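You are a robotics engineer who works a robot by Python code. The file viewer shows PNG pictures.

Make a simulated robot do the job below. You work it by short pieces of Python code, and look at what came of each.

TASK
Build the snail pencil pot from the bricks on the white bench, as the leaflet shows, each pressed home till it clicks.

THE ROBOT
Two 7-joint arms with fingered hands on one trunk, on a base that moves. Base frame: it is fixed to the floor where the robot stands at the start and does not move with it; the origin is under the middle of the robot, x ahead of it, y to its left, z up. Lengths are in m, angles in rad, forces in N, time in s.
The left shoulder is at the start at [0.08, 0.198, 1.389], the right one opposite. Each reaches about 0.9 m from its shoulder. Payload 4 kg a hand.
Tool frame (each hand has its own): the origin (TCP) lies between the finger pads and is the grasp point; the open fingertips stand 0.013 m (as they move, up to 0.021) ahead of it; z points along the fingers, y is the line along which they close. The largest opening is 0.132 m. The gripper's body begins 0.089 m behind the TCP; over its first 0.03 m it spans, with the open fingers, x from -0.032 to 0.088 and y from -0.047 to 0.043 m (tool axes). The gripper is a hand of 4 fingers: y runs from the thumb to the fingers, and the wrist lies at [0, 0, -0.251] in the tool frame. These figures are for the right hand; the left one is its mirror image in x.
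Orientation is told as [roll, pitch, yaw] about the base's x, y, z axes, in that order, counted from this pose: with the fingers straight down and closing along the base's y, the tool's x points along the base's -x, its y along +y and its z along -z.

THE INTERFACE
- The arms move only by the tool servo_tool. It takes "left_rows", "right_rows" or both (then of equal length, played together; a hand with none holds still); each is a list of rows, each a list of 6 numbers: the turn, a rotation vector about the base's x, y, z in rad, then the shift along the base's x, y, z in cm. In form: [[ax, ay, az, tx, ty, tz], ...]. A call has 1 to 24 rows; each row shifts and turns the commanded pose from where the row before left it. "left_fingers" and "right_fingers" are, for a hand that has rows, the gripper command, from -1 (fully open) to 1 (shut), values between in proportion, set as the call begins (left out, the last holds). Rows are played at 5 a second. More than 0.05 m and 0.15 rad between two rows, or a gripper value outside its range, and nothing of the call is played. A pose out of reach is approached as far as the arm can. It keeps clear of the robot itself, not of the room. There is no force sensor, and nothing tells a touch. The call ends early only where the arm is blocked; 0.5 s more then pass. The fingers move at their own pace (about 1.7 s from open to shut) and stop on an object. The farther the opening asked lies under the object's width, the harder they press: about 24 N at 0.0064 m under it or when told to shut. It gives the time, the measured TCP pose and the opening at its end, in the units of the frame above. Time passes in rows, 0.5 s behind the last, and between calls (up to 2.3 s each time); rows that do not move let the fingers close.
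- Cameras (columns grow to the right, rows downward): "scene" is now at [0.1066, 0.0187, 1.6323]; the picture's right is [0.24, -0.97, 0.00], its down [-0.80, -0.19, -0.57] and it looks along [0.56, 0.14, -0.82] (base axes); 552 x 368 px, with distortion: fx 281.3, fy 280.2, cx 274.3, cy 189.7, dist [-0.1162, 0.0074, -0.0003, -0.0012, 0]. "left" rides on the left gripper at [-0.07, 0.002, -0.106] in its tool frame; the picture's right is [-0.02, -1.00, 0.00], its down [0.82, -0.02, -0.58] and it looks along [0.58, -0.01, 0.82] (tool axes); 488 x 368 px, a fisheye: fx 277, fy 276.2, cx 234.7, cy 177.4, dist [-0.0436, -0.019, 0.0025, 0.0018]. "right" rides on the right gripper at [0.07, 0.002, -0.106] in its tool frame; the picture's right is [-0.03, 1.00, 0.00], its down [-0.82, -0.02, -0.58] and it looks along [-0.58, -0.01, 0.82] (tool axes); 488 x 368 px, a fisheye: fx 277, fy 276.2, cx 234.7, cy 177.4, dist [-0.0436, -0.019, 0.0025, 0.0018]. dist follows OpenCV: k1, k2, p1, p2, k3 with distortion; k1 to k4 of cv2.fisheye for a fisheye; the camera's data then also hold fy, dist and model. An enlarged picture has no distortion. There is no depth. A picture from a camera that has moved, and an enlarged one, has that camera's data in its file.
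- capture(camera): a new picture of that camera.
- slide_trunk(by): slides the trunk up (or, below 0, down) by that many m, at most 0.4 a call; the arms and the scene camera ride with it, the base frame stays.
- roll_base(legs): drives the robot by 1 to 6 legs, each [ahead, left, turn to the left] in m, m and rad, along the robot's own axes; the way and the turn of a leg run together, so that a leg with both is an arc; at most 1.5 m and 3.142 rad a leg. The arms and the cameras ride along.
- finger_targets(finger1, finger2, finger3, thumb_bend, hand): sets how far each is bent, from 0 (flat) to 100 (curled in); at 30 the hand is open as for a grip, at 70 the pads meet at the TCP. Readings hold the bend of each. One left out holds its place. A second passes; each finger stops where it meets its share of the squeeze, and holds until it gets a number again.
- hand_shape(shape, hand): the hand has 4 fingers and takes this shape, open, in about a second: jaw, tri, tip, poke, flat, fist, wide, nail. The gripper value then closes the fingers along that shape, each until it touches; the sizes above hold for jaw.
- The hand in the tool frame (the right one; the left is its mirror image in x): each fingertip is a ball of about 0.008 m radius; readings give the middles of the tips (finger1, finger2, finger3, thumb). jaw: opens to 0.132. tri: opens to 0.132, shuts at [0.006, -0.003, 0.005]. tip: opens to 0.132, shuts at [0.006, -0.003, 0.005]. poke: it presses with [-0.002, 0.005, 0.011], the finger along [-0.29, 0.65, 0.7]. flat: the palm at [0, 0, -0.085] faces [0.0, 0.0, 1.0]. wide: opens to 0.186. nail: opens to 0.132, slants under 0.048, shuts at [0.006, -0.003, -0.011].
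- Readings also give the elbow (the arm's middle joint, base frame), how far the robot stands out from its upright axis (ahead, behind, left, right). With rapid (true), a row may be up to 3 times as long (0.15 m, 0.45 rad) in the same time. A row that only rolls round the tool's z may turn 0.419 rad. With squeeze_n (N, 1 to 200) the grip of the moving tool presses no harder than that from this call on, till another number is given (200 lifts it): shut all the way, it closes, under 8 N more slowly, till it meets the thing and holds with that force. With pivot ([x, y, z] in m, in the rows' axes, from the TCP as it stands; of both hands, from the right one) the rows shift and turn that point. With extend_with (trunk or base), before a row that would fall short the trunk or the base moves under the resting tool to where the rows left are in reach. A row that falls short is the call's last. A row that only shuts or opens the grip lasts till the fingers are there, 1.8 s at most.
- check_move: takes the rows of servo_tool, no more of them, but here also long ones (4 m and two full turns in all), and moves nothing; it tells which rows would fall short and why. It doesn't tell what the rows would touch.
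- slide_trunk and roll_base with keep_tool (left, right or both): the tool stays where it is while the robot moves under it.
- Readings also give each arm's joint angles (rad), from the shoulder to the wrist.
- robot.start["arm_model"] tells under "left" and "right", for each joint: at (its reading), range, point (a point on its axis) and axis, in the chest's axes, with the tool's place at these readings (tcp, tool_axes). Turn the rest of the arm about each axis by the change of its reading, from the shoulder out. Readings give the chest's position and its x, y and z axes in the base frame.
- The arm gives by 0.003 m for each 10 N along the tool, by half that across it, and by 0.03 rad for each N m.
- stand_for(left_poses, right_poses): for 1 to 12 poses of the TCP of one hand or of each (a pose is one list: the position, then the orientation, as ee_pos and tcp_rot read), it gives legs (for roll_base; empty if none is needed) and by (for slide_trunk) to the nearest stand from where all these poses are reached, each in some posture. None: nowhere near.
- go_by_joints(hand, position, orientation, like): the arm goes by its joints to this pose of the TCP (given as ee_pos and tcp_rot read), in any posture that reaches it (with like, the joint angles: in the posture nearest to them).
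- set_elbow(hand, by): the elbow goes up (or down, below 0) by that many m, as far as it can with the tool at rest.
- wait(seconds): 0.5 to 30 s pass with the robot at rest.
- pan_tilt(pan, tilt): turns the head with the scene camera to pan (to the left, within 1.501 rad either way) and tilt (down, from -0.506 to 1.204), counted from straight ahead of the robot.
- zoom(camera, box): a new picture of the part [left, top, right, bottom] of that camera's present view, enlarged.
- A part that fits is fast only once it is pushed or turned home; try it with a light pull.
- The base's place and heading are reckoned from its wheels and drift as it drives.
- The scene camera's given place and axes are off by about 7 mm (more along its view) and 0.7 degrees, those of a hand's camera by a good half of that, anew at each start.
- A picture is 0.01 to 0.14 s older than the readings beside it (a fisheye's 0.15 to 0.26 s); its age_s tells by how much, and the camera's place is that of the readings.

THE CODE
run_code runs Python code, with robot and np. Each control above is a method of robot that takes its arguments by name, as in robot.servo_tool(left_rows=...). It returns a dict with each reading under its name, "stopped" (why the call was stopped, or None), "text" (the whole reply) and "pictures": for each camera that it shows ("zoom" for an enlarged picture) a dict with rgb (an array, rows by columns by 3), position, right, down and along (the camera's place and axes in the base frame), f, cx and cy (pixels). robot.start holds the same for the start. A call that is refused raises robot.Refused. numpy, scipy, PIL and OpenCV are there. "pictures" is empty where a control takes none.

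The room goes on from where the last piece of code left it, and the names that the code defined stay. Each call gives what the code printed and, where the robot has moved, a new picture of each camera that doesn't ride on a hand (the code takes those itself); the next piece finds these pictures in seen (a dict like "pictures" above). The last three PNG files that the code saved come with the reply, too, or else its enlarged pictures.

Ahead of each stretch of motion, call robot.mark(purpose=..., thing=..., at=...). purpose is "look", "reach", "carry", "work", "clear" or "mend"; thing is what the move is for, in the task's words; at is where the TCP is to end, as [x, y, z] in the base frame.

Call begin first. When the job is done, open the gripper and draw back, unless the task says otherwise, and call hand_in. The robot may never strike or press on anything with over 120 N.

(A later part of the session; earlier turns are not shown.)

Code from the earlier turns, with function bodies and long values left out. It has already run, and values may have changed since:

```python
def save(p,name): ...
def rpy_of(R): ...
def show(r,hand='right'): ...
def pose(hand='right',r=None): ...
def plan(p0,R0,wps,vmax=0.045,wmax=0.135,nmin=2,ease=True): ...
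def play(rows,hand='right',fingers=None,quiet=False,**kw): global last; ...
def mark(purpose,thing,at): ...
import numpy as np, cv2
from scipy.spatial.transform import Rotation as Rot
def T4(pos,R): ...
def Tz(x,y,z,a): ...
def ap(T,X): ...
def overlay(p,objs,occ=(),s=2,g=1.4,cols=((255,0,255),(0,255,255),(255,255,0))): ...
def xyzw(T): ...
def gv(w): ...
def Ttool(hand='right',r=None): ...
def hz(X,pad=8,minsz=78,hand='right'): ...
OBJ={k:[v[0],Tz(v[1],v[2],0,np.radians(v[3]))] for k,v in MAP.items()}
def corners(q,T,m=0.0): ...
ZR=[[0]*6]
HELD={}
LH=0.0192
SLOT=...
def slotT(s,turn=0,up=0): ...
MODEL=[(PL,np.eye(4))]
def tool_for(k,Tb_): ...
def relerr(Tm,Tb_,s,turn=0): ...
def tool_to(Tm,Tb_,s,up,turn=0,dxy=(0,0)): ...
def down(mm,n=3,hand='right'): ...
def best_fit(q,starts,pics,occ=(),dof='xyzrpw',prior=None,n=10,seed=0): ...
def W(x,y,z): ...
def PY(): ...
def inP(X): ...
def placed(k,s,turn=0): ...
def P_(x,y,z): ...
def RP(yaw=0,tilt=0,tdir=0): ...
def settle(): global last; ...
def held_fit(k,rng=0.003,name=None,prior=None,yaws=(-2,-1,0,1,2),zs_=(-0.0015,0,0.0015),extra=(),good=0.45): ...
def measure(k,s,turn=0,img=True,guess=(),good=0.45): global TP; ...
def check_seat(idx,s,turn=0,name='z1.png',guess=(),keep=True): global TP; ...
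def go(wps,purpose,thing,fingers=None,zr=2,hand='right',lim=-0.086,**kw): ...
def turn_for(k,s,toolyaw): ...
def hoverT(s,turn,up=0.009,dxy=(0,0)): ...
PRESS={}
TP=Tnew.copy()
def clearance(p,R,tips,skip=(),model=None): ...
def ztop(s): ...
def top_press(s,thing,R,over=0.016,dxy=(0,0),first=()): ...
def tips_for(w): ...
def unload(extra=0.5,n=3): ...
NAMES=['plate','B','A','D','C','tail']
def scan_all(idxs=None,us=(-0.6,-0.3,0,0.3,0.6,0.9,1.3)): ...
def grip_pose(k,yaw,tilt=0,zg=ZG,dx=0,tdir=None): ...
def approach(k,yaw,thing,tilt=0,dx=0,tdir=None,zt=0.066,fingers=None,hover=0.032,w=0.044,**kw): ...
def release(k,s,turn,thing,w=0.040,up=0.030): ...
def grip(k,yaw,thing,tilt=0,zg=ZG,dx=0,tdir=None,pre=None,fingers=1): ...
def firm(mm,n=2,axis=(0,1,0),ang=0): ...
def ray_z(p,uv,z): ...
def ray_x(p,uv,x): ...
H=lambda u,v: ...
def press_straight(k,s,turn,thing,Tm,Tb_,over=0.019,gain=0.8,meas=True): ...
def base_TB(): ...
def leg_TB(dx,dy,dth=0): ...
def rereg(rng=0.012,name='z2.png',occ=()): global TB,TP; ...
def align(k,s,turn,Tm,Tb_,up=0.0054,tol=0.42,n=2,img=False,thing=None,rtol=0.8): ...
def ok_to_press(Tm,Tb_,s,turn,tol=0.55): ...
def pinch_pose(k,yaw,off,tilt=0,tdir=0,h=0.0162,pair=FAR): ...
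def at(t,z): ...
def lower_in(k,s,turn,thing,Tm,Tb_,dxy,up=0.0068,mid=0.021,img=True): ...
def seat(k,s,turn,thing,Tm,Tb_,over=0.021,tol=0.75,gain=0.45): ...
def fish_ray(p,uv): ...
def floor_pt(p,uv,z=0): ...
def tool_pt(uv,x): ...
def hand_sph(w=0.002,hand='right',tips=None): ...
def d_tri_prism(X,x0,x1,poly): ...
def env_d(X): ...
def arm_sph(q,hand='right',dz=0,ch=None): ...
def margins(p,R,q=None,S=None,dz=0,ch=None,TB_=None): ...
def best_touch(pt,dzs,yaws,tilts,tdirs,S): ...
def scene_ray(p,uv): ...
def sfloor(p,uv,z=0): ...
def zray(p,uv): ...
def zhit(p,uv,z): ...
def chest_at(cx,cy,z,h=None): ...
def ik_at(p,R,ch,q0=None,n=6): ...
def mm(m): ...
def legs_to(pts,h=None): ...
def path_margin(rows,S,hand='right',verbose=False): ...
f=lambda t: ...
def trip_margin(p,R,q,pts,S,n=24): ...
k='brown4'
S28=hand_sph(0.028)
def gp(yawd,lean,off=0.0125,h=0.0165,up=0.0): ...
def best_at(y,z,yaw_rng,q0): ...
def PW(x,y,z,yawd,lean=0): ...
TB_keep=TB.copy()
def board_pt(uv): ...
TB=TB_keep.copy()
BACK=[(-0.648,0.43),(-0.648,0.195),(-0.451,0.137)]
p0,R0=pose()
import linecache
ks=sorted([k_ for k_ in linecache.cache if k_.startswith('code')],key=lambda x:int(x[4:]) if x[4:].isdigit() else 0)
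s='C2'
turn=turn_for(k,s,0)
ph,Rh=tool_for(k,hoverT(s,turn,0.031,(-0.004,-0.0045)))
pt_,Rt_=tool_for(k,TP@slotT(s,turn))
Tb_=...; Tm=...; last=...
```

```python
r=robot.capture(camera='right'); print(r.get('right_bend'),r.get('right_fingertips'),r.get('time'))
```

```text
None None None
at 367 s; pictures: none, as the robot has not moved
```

```python
t2=tool_to(Tm,Tb_,s,0.0105,turn,(-0.0022,-0.002)); t1=tool_to(Tm,Tb_,s,0.020,turn,(-0.0035,-0.0033))
mark('carry','brown brick',t2[0]); play(plan(*pose(),[t1,t2],vmax=0.008)+ZR*2); print(last['right_fingertips'],last['right_bend'])
Tm,Tb_,pics=measure(k,s,turn)
pt_,Rt_=tool_for(k,TP@slotT(s,turn)); print(clearance(pt_,Rt_,last['right_fingertips'],skip=(k,)))
```

```text
t 368.0 pos [0.7613, 0.0571, 0.8815] rot [-0.022, 0.028, 1.161] open 0.0924 q [0.956, -0.293, 0.59, 1.548, 2.224, 2.37, 0.372] elbow [0.5611, -0.1656, 1.0861] chest [0.367, -0.3159, 1.3948] stopped None
[[0.0186, 0.0767, 0.0008], [-0.0177, 0.0219, 0.0084], [-0.0184, -0.0203, 0.0085], [0.0183, -0.03, 0.005]] [28.0, 61.0, 61.0, 56.0]
held brown4 s 0.557 inl 0.99 rms 0.082 | in tool mm [-6.23  1.14 25.5 ] tilt 0.29
model s 0.540 n 2117 inl 0.89 rms 0.127 moved [-0.26 -0.43  1.1 ] [ 0.07  0.14 -0.21]
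off slot (plate axes) mm,deg [-1.5  -2.46 11.   -0.21  0.11  0.26]
[('f1', 'M11', np.float64(-7.3)), ('f2', 'M11', np.float64(3.2)), ('f3', 'M9', np.float64(8.0)), ('th', 'M10', np.float64(17.5))]
at 368 s; pictures: scene, z1.png, z2.png
```

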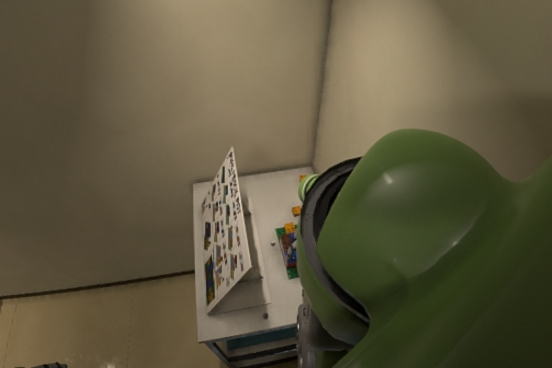

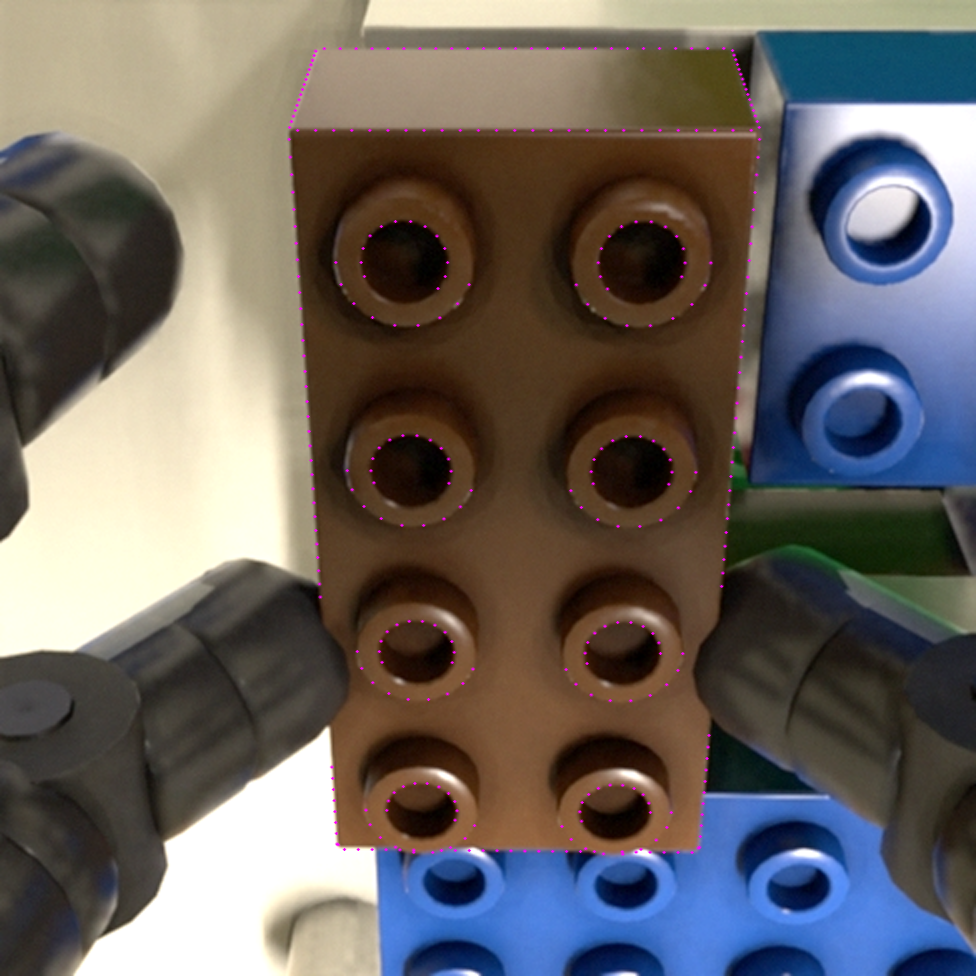

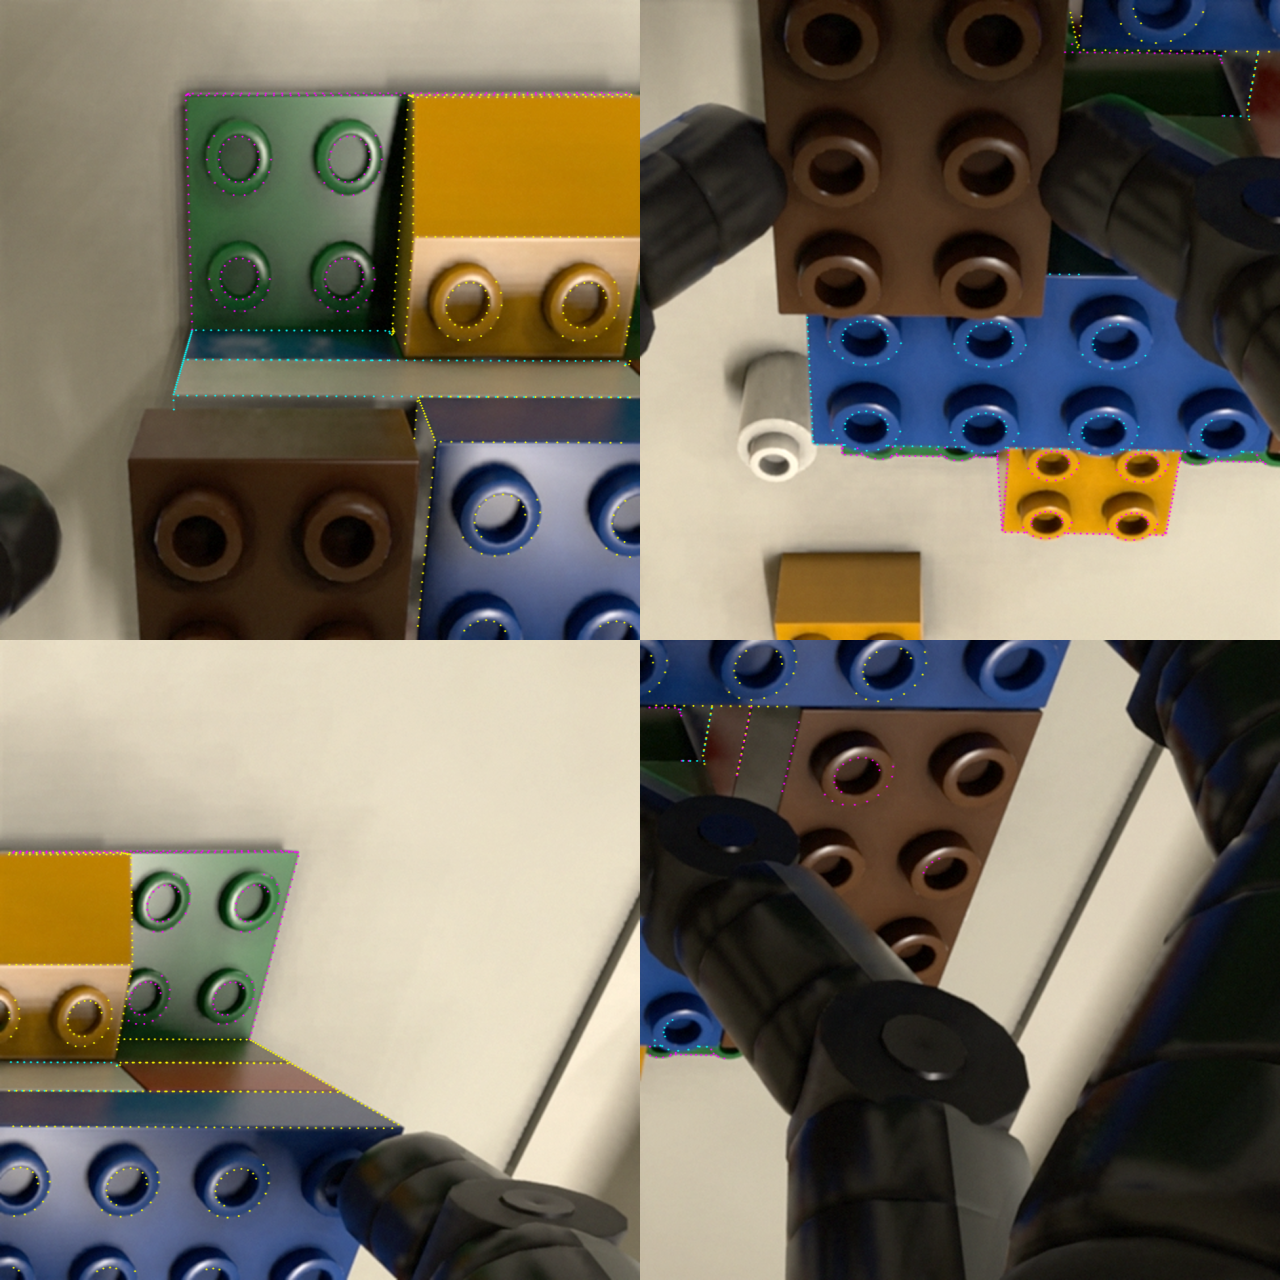

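```python
last=robot.finger_targets(finger1=0,hand='right'); print(last['right_fingertips'],last['right_bend'])
Tm,Tb_,pics=measure(k,s,turn,img=False)
pt_,Rt_=tool_for(k,TP@slotT(s,turn)); print(clearance(pt_,Rt_,last['right_fingertips'],skip=(k,)))
```

```text
[[0.0186, 0.0974, -0.0076], [-0.0177, 0.0219, 0.0084], [-0.0184, -0.0203, 0.0085], [0.0183, -0.03, 0.005]] [8.0, 61.0, 61.0, 56.0]
held brown4 s 0.548 inl 1.0 rms 0.085 | in tool mm [-6.26  1.12 25.64] tilt 0.2
model s 0.540 n 2134 inl 0.89 rms 0.13 moved [1.35 0.48 1.12] [ 0.04 -0.05 -0.03]
off slot (plate axes) mm,deg [-1.83 -2.08 11.26 -0.23  0.    0.24]
[('f1', 'M11', np.float64(10.9)), ('f2', 'M11', np.float64(3.2)), ('f3', 'M9', np.float64(8.1)), ('th', 'M10', np.float64(17.6))]
at 369 s; pictures: scene, 1099_zoom.png, 1100_zoom.png, 1101_zoom.png
```

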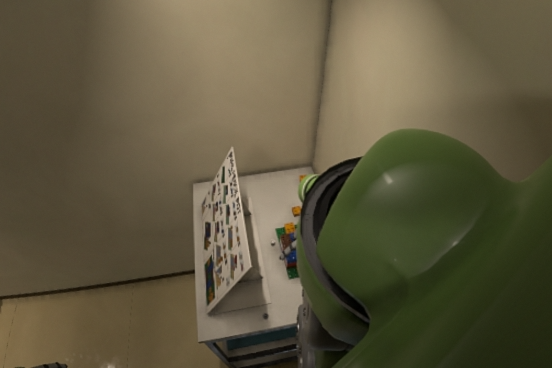

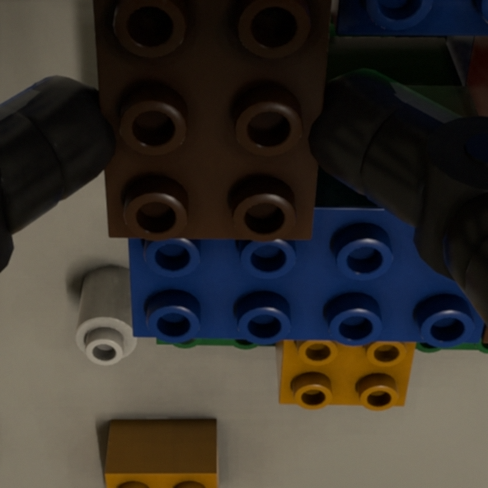

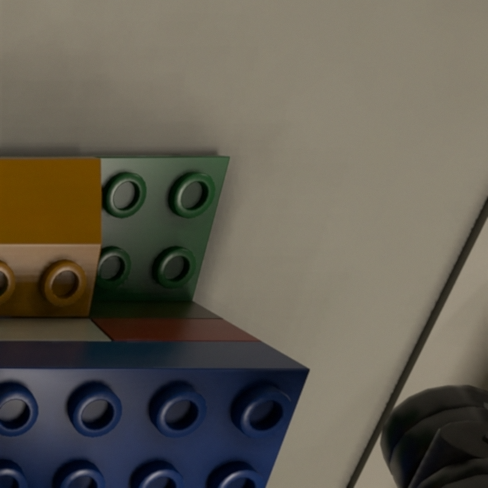

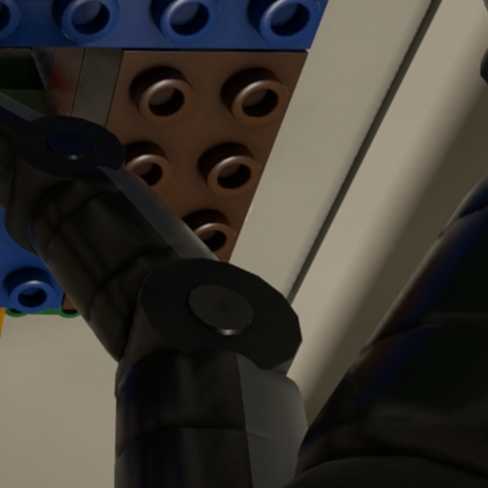

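```python
mark('carry','brown brick',tool_to(Tm,Tb_,s,0.0054,turn,(0,0))[0])
Tm,Tb_=align(k,s,turn,Tm,Tb_,n=1)
e=relerr(Tm,Tb_,s,turn)
if ok_to_press(Tm,Tb_,s,turn,0.75): Tm,Tb_=press_straight(k,s,turn,'brown brick',Tm,Tb_,over=0.008,gain=0.45)
else: print('not pressed')
```

```text
held brown4 s 0.568 inl 0.99 rms 0.079 | in tool mm [-6.23  1.11 25.57] tilt 0.28
model s 0.548 n 1996 inl 0.93 rms 0.137 moved [-0.52 -1.36  1.66] [-0.09 -0.08 -0.01]
off slot (plate axes) mm,deg [-0.3   0.07  4.93 -0.19  0.09  0.26]
t 372.0 pos [0.7602, 0.0619, 0.8669] rot [-0.023, 0.019, 1.161] open 0.114 q [0.948, -0.267, 0.541, 1.538, 2.274, 2.299, 0.431] elbow [0.5604, -0.1646, 1.0817] chest [0.3653, -0.3171, 1.3957] stopped None
load about 13 N [[0.0176, 0.0984, -0.0093], [-0.0175, 0.0209, 0.0079], [-0.0184, -0.0203, 0.0085], [0.0183, -0.03, 0.005]]
held brown4 s 0.394 inl 0.83 rms 0.131 | in tool mm [-8.16  0.5  25.34] tilt 0.88
model s 0.537 n 1905 inl 0.89 rms 0.131 moved [ 0.87  1.39 -0.5 ] [0.02 0.06 0.11]
off slot (plate axes) mm,deg [ 2.94 -0.6  -1.78  0.62 -0.66  0.38]
  on studs: score 0.579 corner gaps mm [(0, -16, np.float64(2.64)), (0, -48, np.float64(2.56)), (-64, -16, np.float64(4.47)), (-64, -48, np.float64(4.38))]
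at 372 s; pictures: scene, z1.png, z2.png
```

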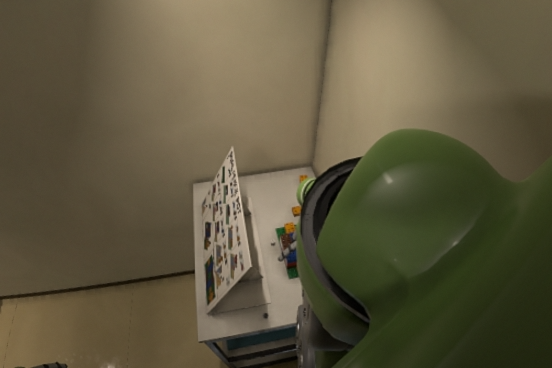

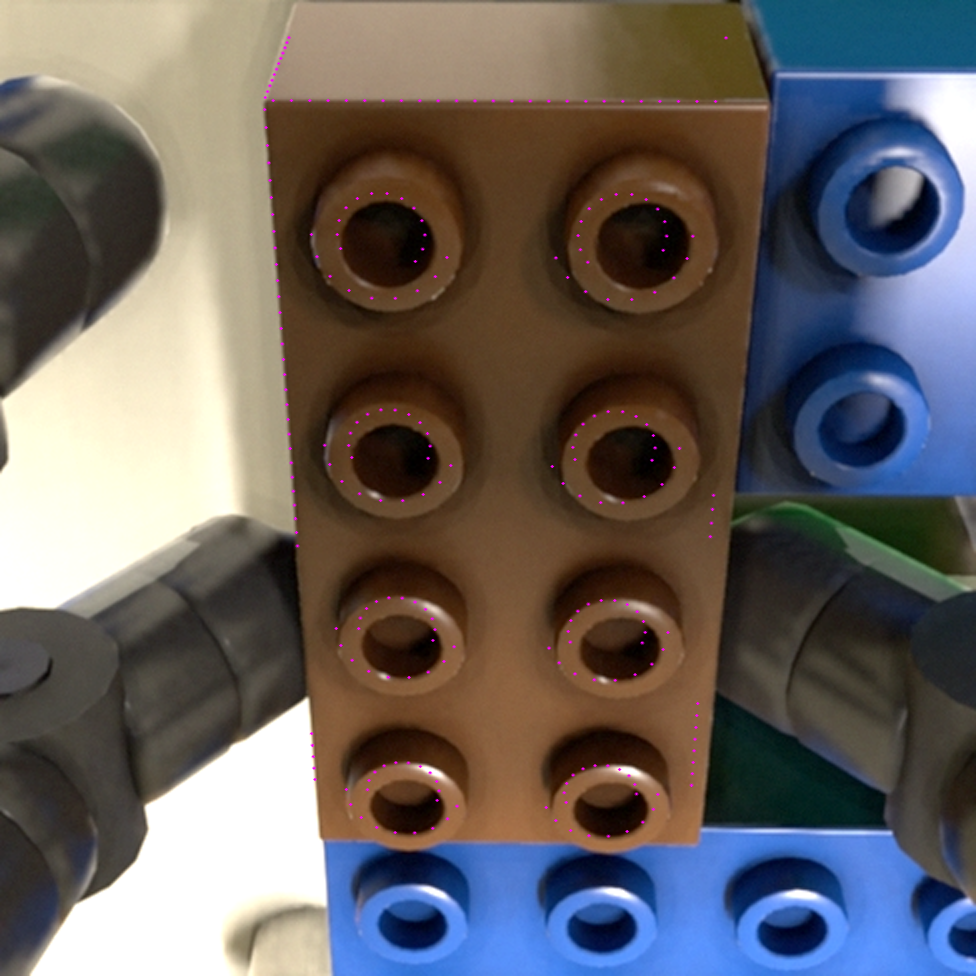

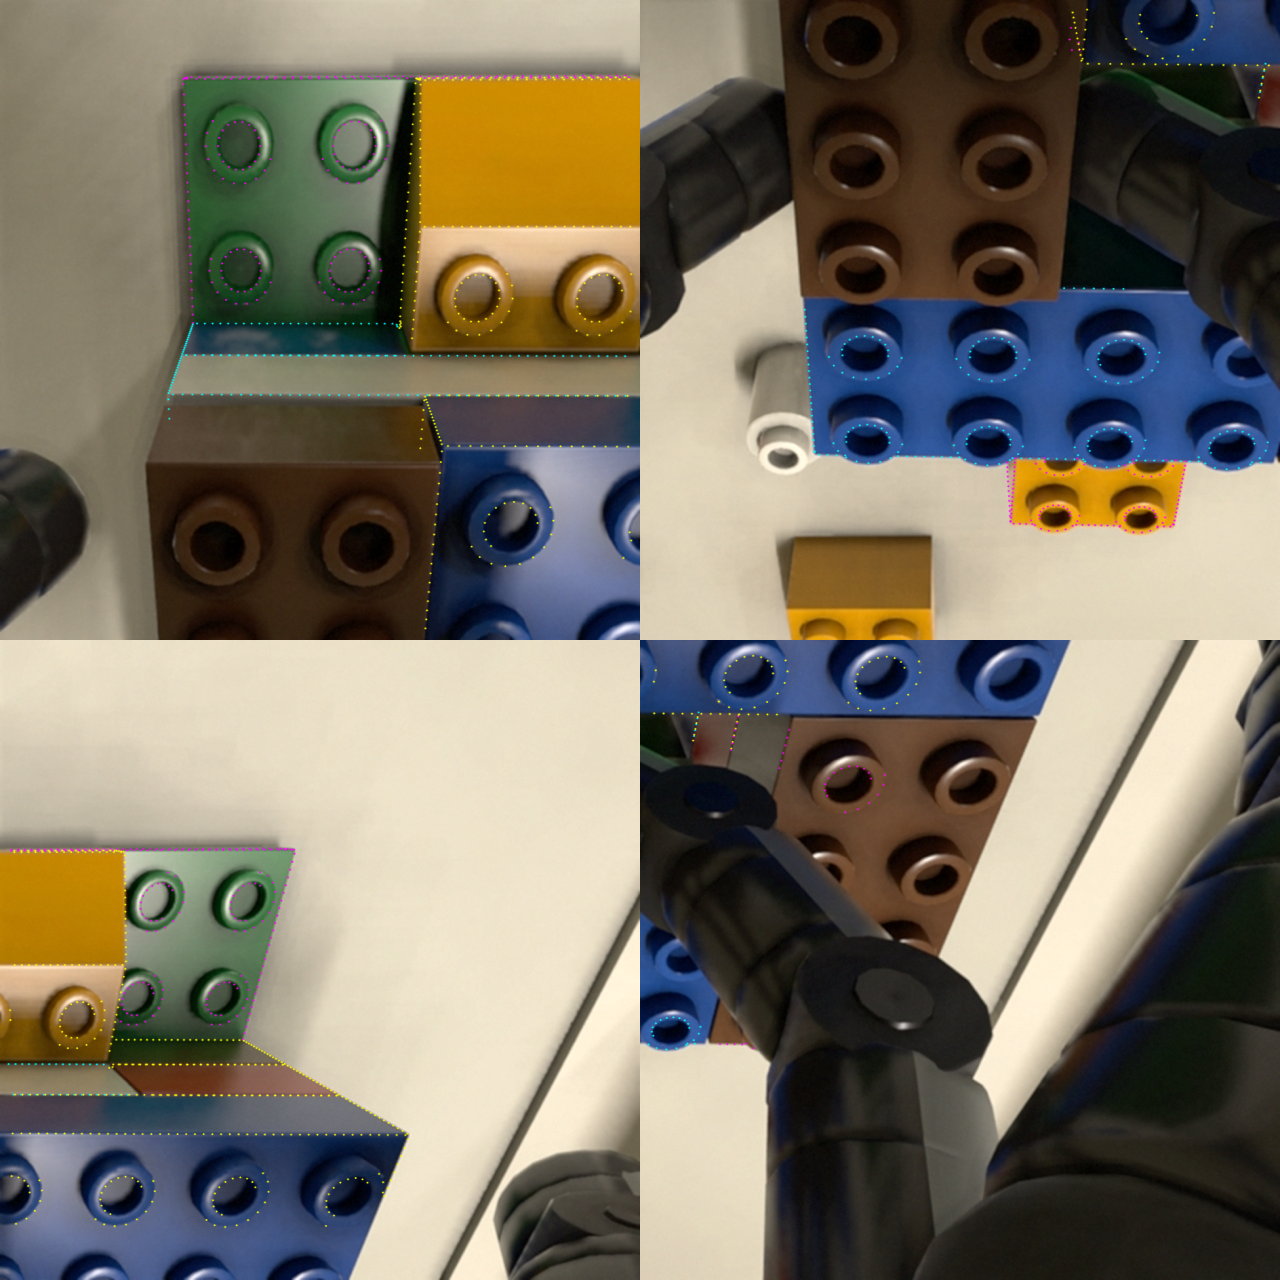

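```python
q=OBJ[k][0]; p=hz(corners(q,Tm@slotT(s,turn,0.003)),pad=14); occ=[(a_,Tm@b_) for a_,b_ in MODEL]
Tp=Tm@Tz(-0.032,-0.032,0,0)@T4(Rot.from_rotvec([0,0.028,0]).as_matrix(),np.zeros(3))@Tz(0.032,0.032,0,0) if False else None
sc_,T,i=best_fit(q,[Tm@slotT(s,turn,0.003),Tm@slotT(s,turn,0.0038)],[p],occ=occ,n=10)
print(sc_,i['inl'],relerr(Tm,T,s,turn)); save(overlay(p,[(q,T)]+occ,g=1.8,cols=[(255,0,255)]+[(0,255,255)]*30),'z1.png')
HELD[k]=np.linalg.inv(Ttool())@T; print(HELD[k][:3,3]*1000)
```

```text
0.558596122027816 0.99 [0.02 0.09 3.39 0.49 1.66 0.04]
[-5.1683  1.1277 20.2036]
at 372 s; pictures: z1.png
```

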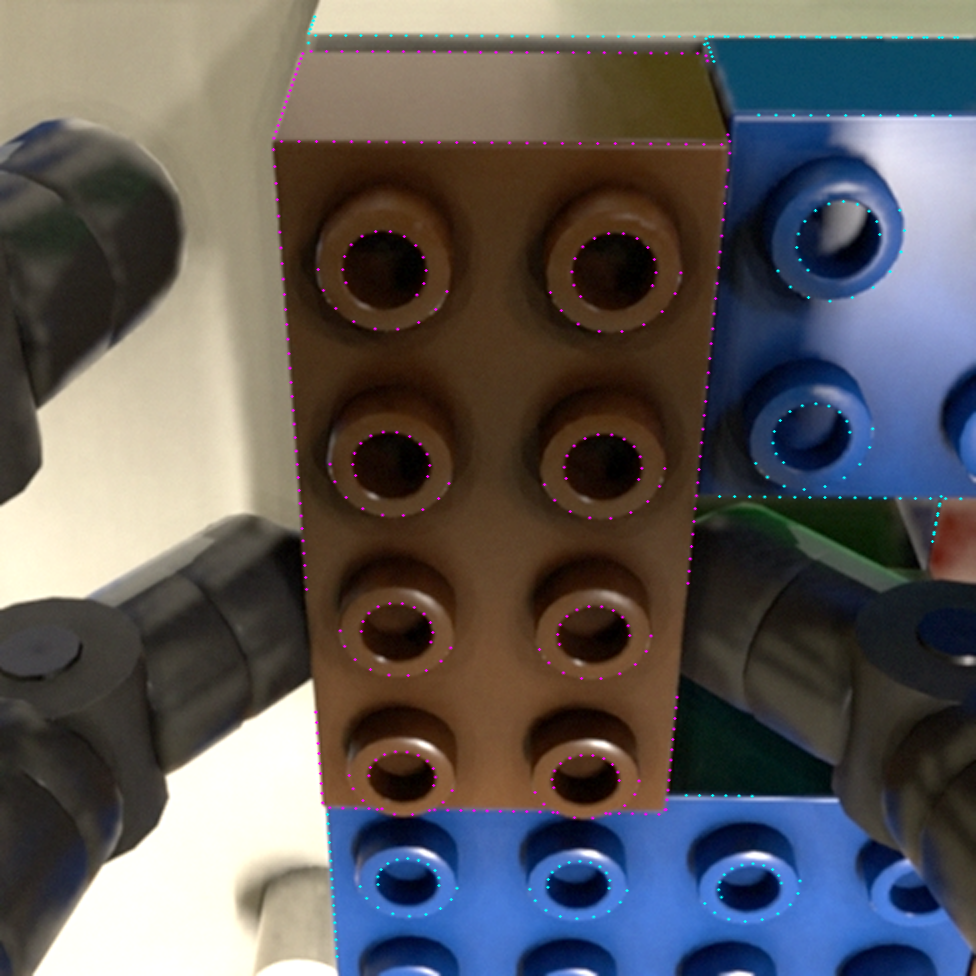

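```python
mark('clear','brown brick',P_(-0.033,-0.032,0.098))
play(unload(0.3,2),quiet=True)
last=robot.finger_targets(finger2=59,finger3=59,hand='right'); print(last['right_fingertips'],last['right_bend'])
placed(k,s,turn); NAMES.append(s)
p0,R0=pose(); print(inP(p0)); R=RP(0)
play(down(-11,1)+down(-14,1),quiet=True); print(inP(pose()[0]))
if go([(P_(-0.033,-0.032,0.0985),R)],'reach','brown brick',fingers=gv(0.002),zr=8,vmax=0.008):
    print(last['right_fingertips'],last['right_bend'])
    T1,T,pics=check_seat(-1,s,turn)
```

```text
[[0.0176, 0.1006, -0.0108], [-0.0177, 0.0263, 0.0062], [-0.0181, -0.0257, 0.0049], [0.019, -0.0317, 0.0051]] [1.0, 59.0, 59.0, 56.0]
[ 0.0582 -0.05    0.0672]
[ 0.0596 -0.0494  0.0923]
rows 2 col -0.038 ikerr 0.0000 every row is in reach
t 377.3 pos [0.7604, 0.0652, 0.8975] rot [-0.004, 0.0, 1.143] open 0.0058 q [0.96, -0.3, 0.623, 1.567, 2.213, 2.423, 0.358] elbow [0.5642, -0.1666, 1.0886] chest [0.3665, -0.3159, 1.3958] stopped None
[[0.0183, 0.0419, 0.0053], [-0.0178, 0.0068, 0.0059], [-0.0174, -0.0075, 0.0058], [0.0187, -0.0038, 0.0055]] [49.0, 70.0, 70.0, 70.0]
seat C2 [-0.01  0.17  3.5   0.52  1.59  0.02] | score 0.504 nominal 0.273 | model 0.548 0.89 0.126 [-0.48 -0.18  0.8 ] [ 0.01  0.   -0.01]
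  on studs: score 0.513 corner gaps mm [(0, -16, np.float64(2.68)), (0, -48, np.float64(2.64)), (-64, -16, np.float64(4.4)), (-64, -48, np.float64(4.36))]
at 377 s; pictures: scene, z1.png
```

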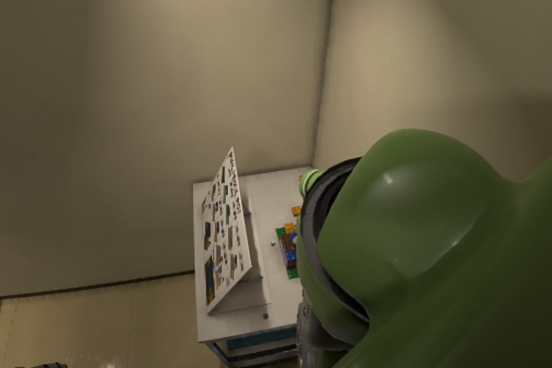

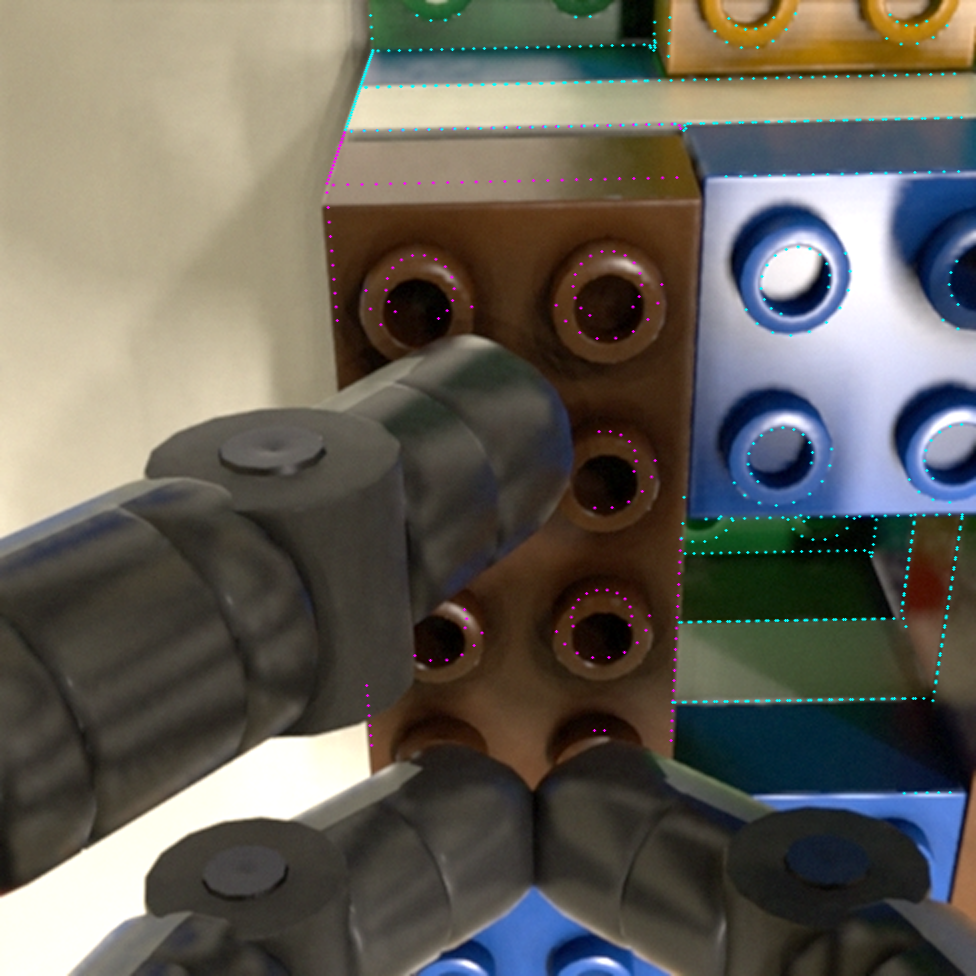

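```python
mark('work','brown brick',P_(-0.033,-0.032,ztop(s)))
play(down(4,4),fingers=gv(0.002),quiet=True); print(last['right_fingertips'],last['right_bend'])
if last['right_bend'][0]<67: settle(); print(last['right_fingertips'],last['right_bend'])
if last['right_bend'][0]>=67:
    top_press(s,'brown brick',R,over=0.020,dxy=(-0.002,0))
    T1,T,pics=check_seat(-1,s,turn)
```

```text
[[0.017, 0.0241, 0.0049], [-0.0178, 0.0068, 0.0059], [-0.0174, -0.0075, 0.0058], [0.0187, -0.0038, 0.0055]] [60.0, 70.0, 70.0, 70.0]
[[0.0182, 0.0158, 0.0051], [-0.0178, 0.0068, 0.0059], [-0.0174, -0.0075, 0.0058], [0.0187, -0.0038, 0.0055]] [65.0, 70.0, 70.0, 70.0]
at 379 s; pictures: scene
```

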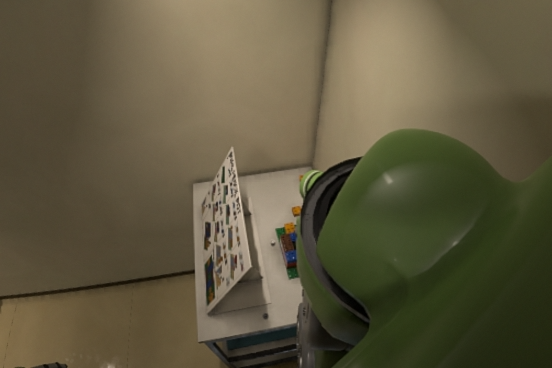

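```python
top_press(s,'brown brick',R,over=0.020,dxy=(-0.002,0),first=(0.0935,0.0928))
T1,T,pics=check_seat(-1,s,turn)
```

```text
t 381.4 pos [0.7589, 0.0645, 0.8797] rot [0.003, -0.016, 1.141] open 0.0 q [0.965, -0.265, 0.543, 1.562, 2.302, 2.313, 0.435] elbow [0.5609, -0.1645, 1.0821] chest [0.3602, -0.3222, 1.3954] stopped None
load about 66 N [[0.0184, 0.0067, 0.0039], [-0.018, 0.0031, 0.0043], [-0.018, -0.0053, 0.0055], [0.0196, -0.0028, 0.0049]] tcp over contact mm -0.3
seat C2 [-0.02 -0.25  0.06 -0.32 -0.28 -0.01] | score 0.466 nominal 0.450 | model 0.555 0.88 0.12 [-0.01 -0.62  0.36] [0.04 0.14 0.05]
  on studs: score 0.462 corner gaps mm [(0, -16, np.float64(0.21)), (0, -48, np.float64(0.01)), (-64, -16, np.float64(-0.03)), (-64, -48, np.float64(-0.23))]
at 381 s; pictures: scene, z1.png
```

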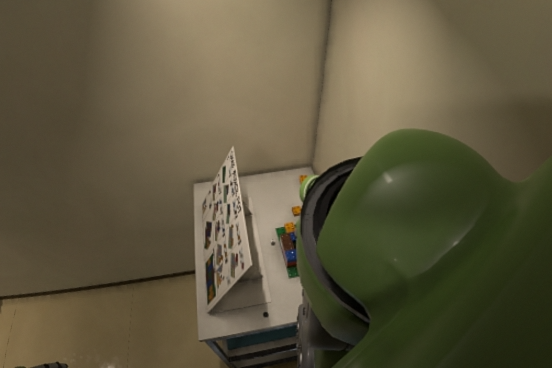

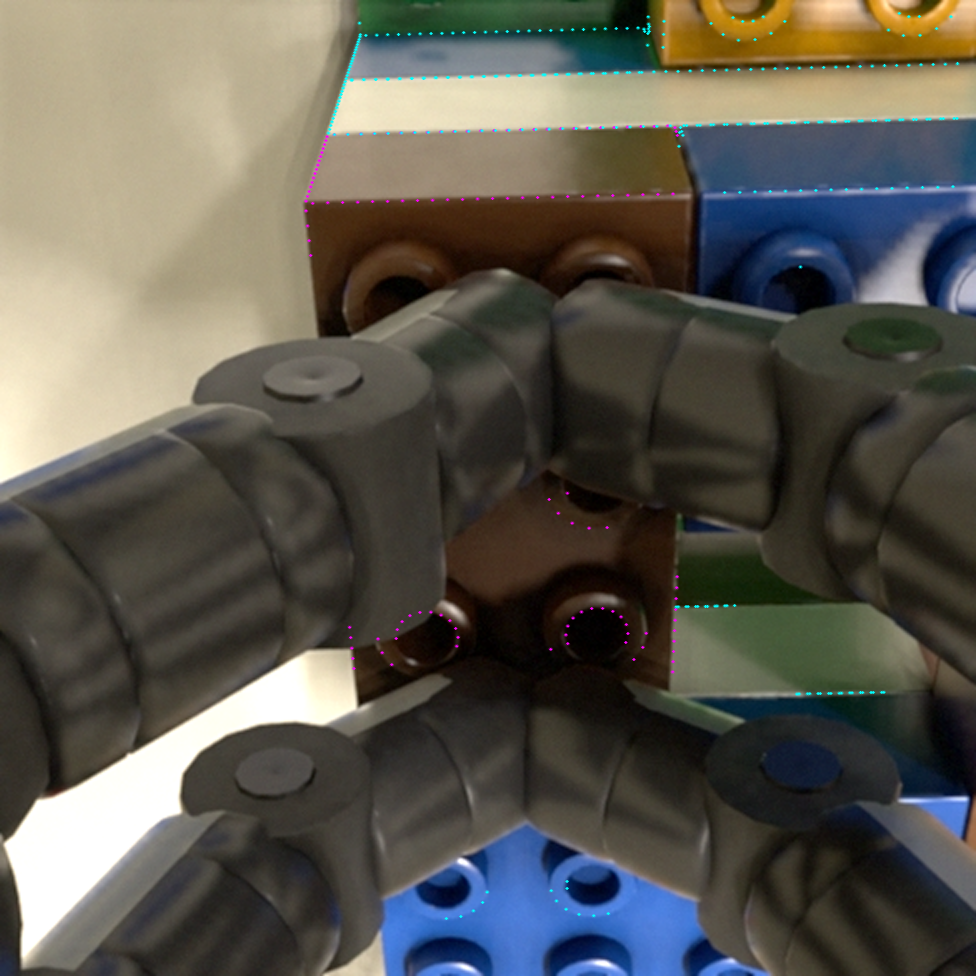

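```python
mark('clear','brown brick',P_(-0.032,-0.032,0.102))
play(down(-(PRESS['defl']*1000+5),3),quiet=True); play(down(-12,2)+ZR*2,fingers=gv(0.044)); print(inP(pose()[0]),last['right_fingertips'])
T1,T,pics=check_seat(-1,s,turn); scan_all([len(MODEL)-4,len(MODEL)-3,len(MODEL)-2,len(MODEL)-1])
```

```text
t 383.5 pos [0.7603, 0.0643, 0.8977] rot [0.005, 0.001, 1.142] open 0.0433 q [0.963, -0.302, 0.625, 1.573, 2.217, 2.429, 0.351] elbow [0.5638, -0.1619, 1.0853] chest [0.366, -0.316, 1.3962] stopped None
[ 0.0622 -0.0481  0.0986] [[0.0182, 0.0298, 0.0059], [-0.0182, 0.0287, 0.0051], [-0.0179, -0.0295, 0.0054], [0.019, -0.0297, 0.0053]]
seat C2 [-0.05 -0.04 -0.08 -0.04 -0.12  0.09] | score 0.539 nominal 0.533 | model 0.565 0.91 0.123 [ 0.47 -0.67  0.02] [ 0.06  0.14 -0.06]
  on studs: score 0.539 corner gaps mm [(0, -16, np.float64(0.02)), (0, -48, np.float64(-0.02)), (-64, -16, np.float64(-0.15)), (-64, -48, np.float64(-0.18))]
A2 peak -0.07 mm [0.532 0.566 0.573 0.553 0.502 0.429 0.372]
B2 peak 0.24 mm [0.408 0.472 0.487 0.512 0.455 0.388 0.292]
D2 peak 0.09 mm [0.425 0.509 0.57  0.556 0.476 0.368 0.247]
C2 peak -0.10 mm [0.481 0.504 0.508 0.487 0.451 0.419 0.389]
at 383 s; pictures: scene, z1.png
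```

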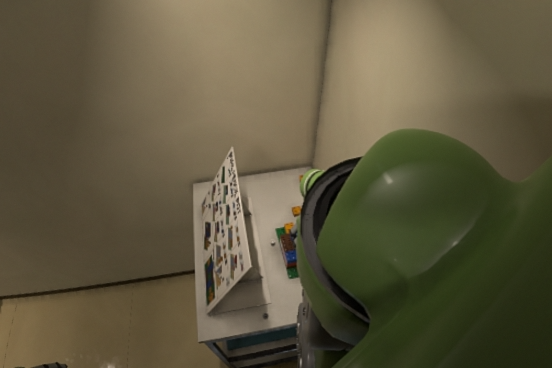

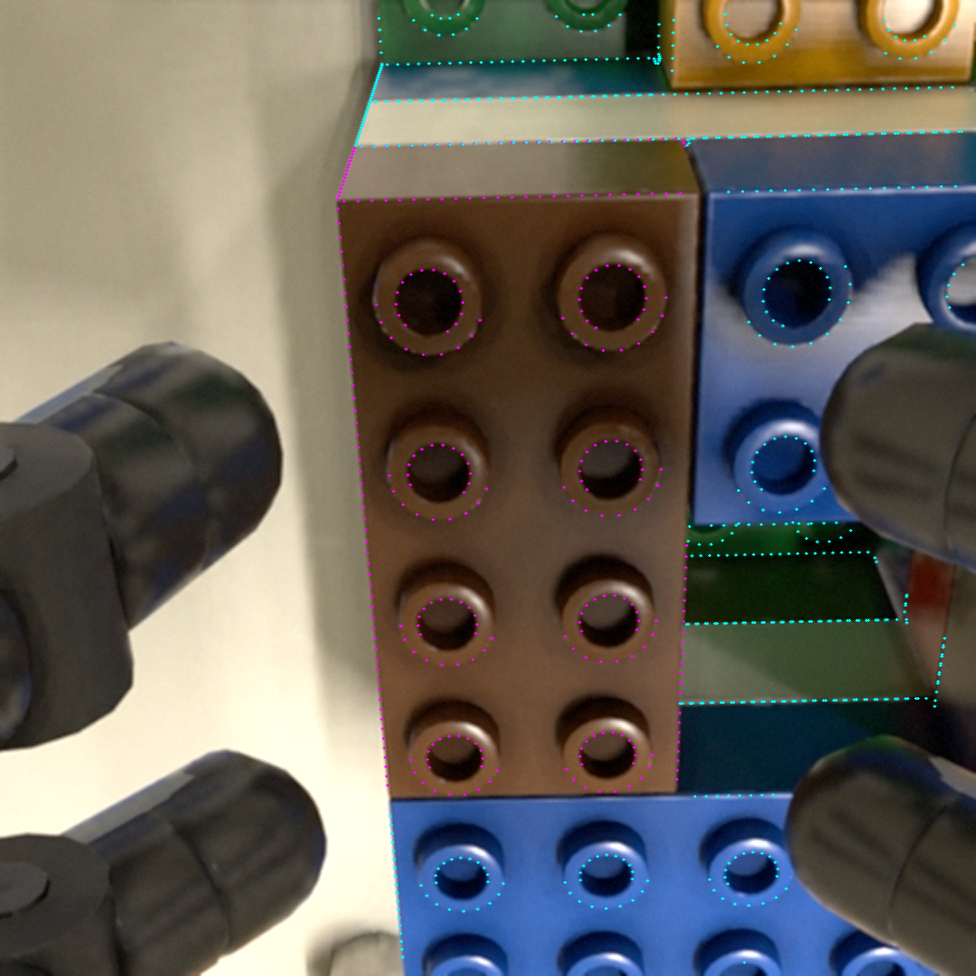

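```python
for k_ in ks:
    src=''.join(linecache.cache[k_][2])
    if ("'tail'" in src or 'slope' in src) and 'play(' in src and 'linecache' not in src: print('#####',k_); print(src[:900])
print({n:SLOT[n] for n in SLOT}, LH, slotT('throat')[2,3], xyzw(np.linalg.inv(TB)@TP))
```

```text
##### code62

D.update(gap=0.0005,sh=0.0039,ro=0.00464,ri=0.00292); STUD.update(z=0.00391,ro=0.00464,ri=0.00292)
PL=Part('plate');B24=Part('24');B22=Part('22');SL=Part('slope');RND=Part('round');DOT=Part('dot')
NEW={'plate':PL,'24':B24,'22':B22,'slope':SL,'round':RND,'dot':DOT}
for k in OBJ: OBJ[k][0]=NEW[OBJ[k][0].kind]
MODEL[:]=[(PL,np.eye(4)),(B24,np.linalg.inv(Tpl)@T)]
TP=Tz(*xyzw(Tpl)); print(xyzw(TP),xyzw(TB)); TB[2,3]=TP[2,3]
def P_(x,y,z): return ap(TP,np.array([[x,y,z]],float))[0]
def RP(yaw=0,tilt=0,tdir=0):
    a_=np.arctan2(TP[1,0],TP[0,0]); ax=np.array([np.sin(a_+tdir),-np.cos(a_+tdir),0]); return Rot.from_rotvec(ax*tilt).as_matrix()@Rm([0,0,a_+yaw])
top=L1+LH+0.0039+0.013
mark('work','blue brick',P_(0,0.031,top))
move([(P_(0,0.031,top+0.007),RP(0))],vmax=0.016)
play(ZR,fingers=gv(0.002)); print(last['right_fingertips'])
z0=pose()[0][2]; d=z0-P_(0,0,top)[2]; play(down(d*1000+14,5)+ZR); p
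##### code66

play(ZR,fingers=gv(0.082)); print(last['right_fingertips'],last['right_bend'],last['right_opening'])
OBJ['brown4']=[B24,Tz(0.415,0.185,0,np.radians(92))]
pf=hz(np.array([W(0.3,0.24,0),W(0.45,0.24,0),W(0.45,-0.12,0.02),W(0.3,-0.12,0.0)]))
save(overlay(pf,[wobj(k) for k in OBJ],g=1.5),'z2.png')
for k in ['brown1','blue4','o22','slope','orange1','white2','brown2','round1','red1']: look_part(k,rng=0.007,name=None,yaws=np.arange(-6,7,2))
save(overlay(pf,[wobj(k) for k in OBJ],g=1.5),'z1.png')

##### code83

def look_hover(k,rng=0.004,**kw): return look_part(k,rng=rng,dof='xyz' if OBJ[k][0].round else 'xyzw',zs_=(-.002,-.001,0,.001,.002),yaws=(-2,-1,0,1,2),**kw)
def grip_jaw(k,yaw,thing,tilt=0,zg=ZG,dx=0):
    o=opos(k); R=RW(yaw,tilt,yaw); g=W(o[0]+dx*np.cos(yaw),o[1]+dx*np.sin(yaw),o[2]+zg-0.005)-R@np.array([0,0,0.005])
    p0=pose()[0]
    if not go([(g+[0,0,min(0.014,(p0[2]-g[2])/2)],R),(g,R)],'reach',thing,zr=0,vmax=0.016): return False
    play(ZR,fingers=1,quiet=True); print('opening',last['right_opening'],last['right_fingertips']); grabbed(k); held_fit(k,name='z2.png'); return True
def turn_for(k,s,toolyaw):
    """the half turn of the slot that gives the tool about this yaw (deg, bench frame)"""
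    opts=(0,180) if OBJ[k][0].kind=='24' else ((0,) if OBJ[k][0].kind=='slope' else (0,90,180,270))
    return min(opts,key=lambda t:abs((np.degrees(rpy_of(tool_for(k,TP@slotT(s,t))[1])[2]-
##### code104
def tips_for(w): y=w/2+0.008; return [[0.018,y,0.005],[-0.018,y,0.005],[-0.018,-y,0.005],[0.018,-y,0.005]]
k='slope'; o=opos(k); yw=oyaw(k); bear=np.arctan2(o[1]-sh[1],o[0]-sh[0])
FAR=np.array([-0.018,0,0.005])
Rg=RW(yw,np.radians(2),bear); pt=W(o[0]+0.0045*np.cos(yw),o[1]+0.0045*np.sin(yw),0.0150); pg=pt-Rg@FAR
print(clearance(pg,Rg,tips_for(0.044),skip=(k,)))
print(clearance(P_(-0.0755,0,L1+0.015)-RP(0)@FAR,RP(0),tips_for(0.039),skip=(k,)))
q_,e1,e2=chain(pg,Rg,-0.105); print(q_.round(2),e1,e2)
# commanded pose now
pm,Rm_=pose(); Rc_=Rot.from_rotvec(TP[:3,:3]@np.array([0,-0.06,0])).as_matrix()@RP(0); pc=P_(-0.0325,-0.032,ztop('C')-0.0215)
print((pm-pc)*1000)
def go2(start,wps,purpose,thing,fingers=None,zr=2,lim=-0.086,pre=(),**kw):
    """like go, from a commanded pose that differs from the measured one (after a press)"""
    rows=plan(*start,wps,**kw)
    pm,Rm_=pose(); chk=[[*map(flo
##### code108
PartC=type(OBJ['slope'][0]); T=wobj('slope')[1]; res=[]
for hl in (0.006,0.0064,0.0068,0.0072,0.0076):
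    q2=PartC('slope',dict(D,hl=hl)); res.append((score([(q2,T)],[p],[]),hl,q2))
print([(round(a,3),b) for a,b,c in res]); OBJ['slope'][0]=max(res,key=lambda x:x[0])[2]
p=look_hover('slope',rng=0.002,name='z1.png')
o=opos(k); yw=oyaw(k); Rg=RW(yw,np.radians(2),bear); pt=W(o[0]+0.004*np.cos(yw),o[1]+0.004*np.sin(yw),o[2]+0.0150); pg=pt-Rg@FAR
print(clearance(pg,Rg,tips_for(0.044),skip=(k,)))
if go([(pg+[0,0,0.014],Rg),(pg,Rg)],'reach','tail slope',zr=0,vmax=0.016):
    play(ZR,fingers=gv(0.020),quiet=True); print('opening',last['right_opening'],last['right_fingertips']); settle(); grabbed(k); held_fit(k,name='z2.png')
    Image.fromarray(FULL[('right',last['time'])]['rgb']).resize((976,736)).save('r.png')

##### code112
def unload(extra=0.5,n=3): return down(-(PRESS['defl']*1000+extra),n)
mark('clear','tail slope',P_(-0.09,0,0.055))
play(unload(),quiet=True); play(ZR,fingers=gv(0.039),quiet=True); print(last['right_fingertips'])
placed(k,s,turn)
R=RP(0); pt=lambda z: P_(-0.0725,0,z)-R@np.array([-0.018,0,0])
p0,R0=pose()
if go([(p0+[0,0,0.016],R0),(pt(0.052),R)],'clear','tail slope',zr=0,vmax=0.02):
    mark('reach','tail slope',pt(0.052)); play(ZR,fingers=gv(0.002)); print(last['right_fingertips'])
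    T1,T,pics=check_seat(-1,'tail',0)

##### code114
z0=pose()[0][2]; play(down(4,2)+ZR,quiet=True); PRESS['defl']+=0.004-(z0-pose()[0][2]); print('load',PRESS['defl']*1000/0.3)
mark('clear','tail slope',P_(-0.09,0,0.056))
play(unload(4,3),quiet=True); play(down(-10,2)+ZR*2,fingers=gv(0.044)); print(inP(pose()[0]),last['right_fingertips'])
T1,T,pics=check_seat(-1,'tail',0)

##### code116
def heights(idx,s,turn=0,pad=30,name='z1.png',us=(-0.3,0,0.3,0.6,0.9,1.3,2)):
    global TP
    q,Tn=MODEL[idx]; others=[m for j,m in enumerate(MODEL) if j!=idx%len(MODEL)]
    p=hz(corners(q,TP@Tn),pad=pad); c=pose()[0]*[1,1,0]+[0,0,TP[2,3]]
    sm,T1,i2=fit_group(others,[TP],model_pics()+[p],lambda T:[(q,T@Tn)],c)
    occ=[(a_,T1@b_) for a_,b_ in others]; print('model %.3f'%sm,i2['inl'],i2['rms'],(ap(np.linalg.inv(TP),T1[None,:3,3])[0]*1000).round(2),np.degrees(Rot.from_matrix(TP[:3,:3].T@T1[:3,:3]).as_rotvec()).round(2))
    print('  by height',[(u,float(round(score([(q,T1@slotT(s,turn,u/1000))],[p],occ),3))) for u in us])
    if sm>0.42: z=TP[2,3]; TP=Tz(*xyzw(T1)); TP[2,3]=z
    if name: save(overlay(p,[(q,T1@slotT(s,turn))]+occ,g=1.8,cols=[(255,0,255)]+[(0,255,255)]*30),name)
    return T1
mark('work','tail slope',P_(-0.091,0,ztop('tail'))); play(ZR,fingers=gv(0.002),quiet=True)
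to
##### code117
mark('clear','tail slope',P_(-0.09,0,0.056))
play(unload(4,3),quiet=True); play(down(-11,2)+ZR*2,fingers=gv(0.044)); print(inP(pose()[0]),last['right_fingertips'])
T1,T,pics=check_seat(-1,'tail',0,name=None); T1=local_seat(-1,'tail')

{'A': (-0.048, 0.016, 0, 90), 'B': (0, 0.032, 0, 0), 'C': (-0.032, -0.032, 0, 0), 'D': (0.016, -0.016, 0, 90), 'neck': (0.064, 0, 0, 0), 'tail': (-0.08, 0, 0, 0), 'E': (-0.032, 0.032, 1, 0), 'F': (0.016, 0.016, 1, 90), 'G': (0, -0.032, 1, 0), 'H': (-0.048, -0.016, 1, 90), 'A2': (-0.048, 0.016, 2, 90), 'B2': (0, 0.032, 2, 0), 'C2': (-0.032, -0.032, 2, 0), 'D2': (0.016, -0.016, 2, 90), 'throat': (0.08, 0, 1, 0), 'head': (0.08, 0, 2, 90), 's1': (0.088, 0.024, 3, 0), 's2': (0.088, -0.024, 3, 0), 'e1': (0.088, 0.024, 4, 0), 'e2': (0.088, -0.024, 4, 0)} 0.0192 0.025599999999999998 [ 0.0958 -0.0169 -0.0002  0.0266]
at 383 s; pictures: none, as the robot has not moved
```

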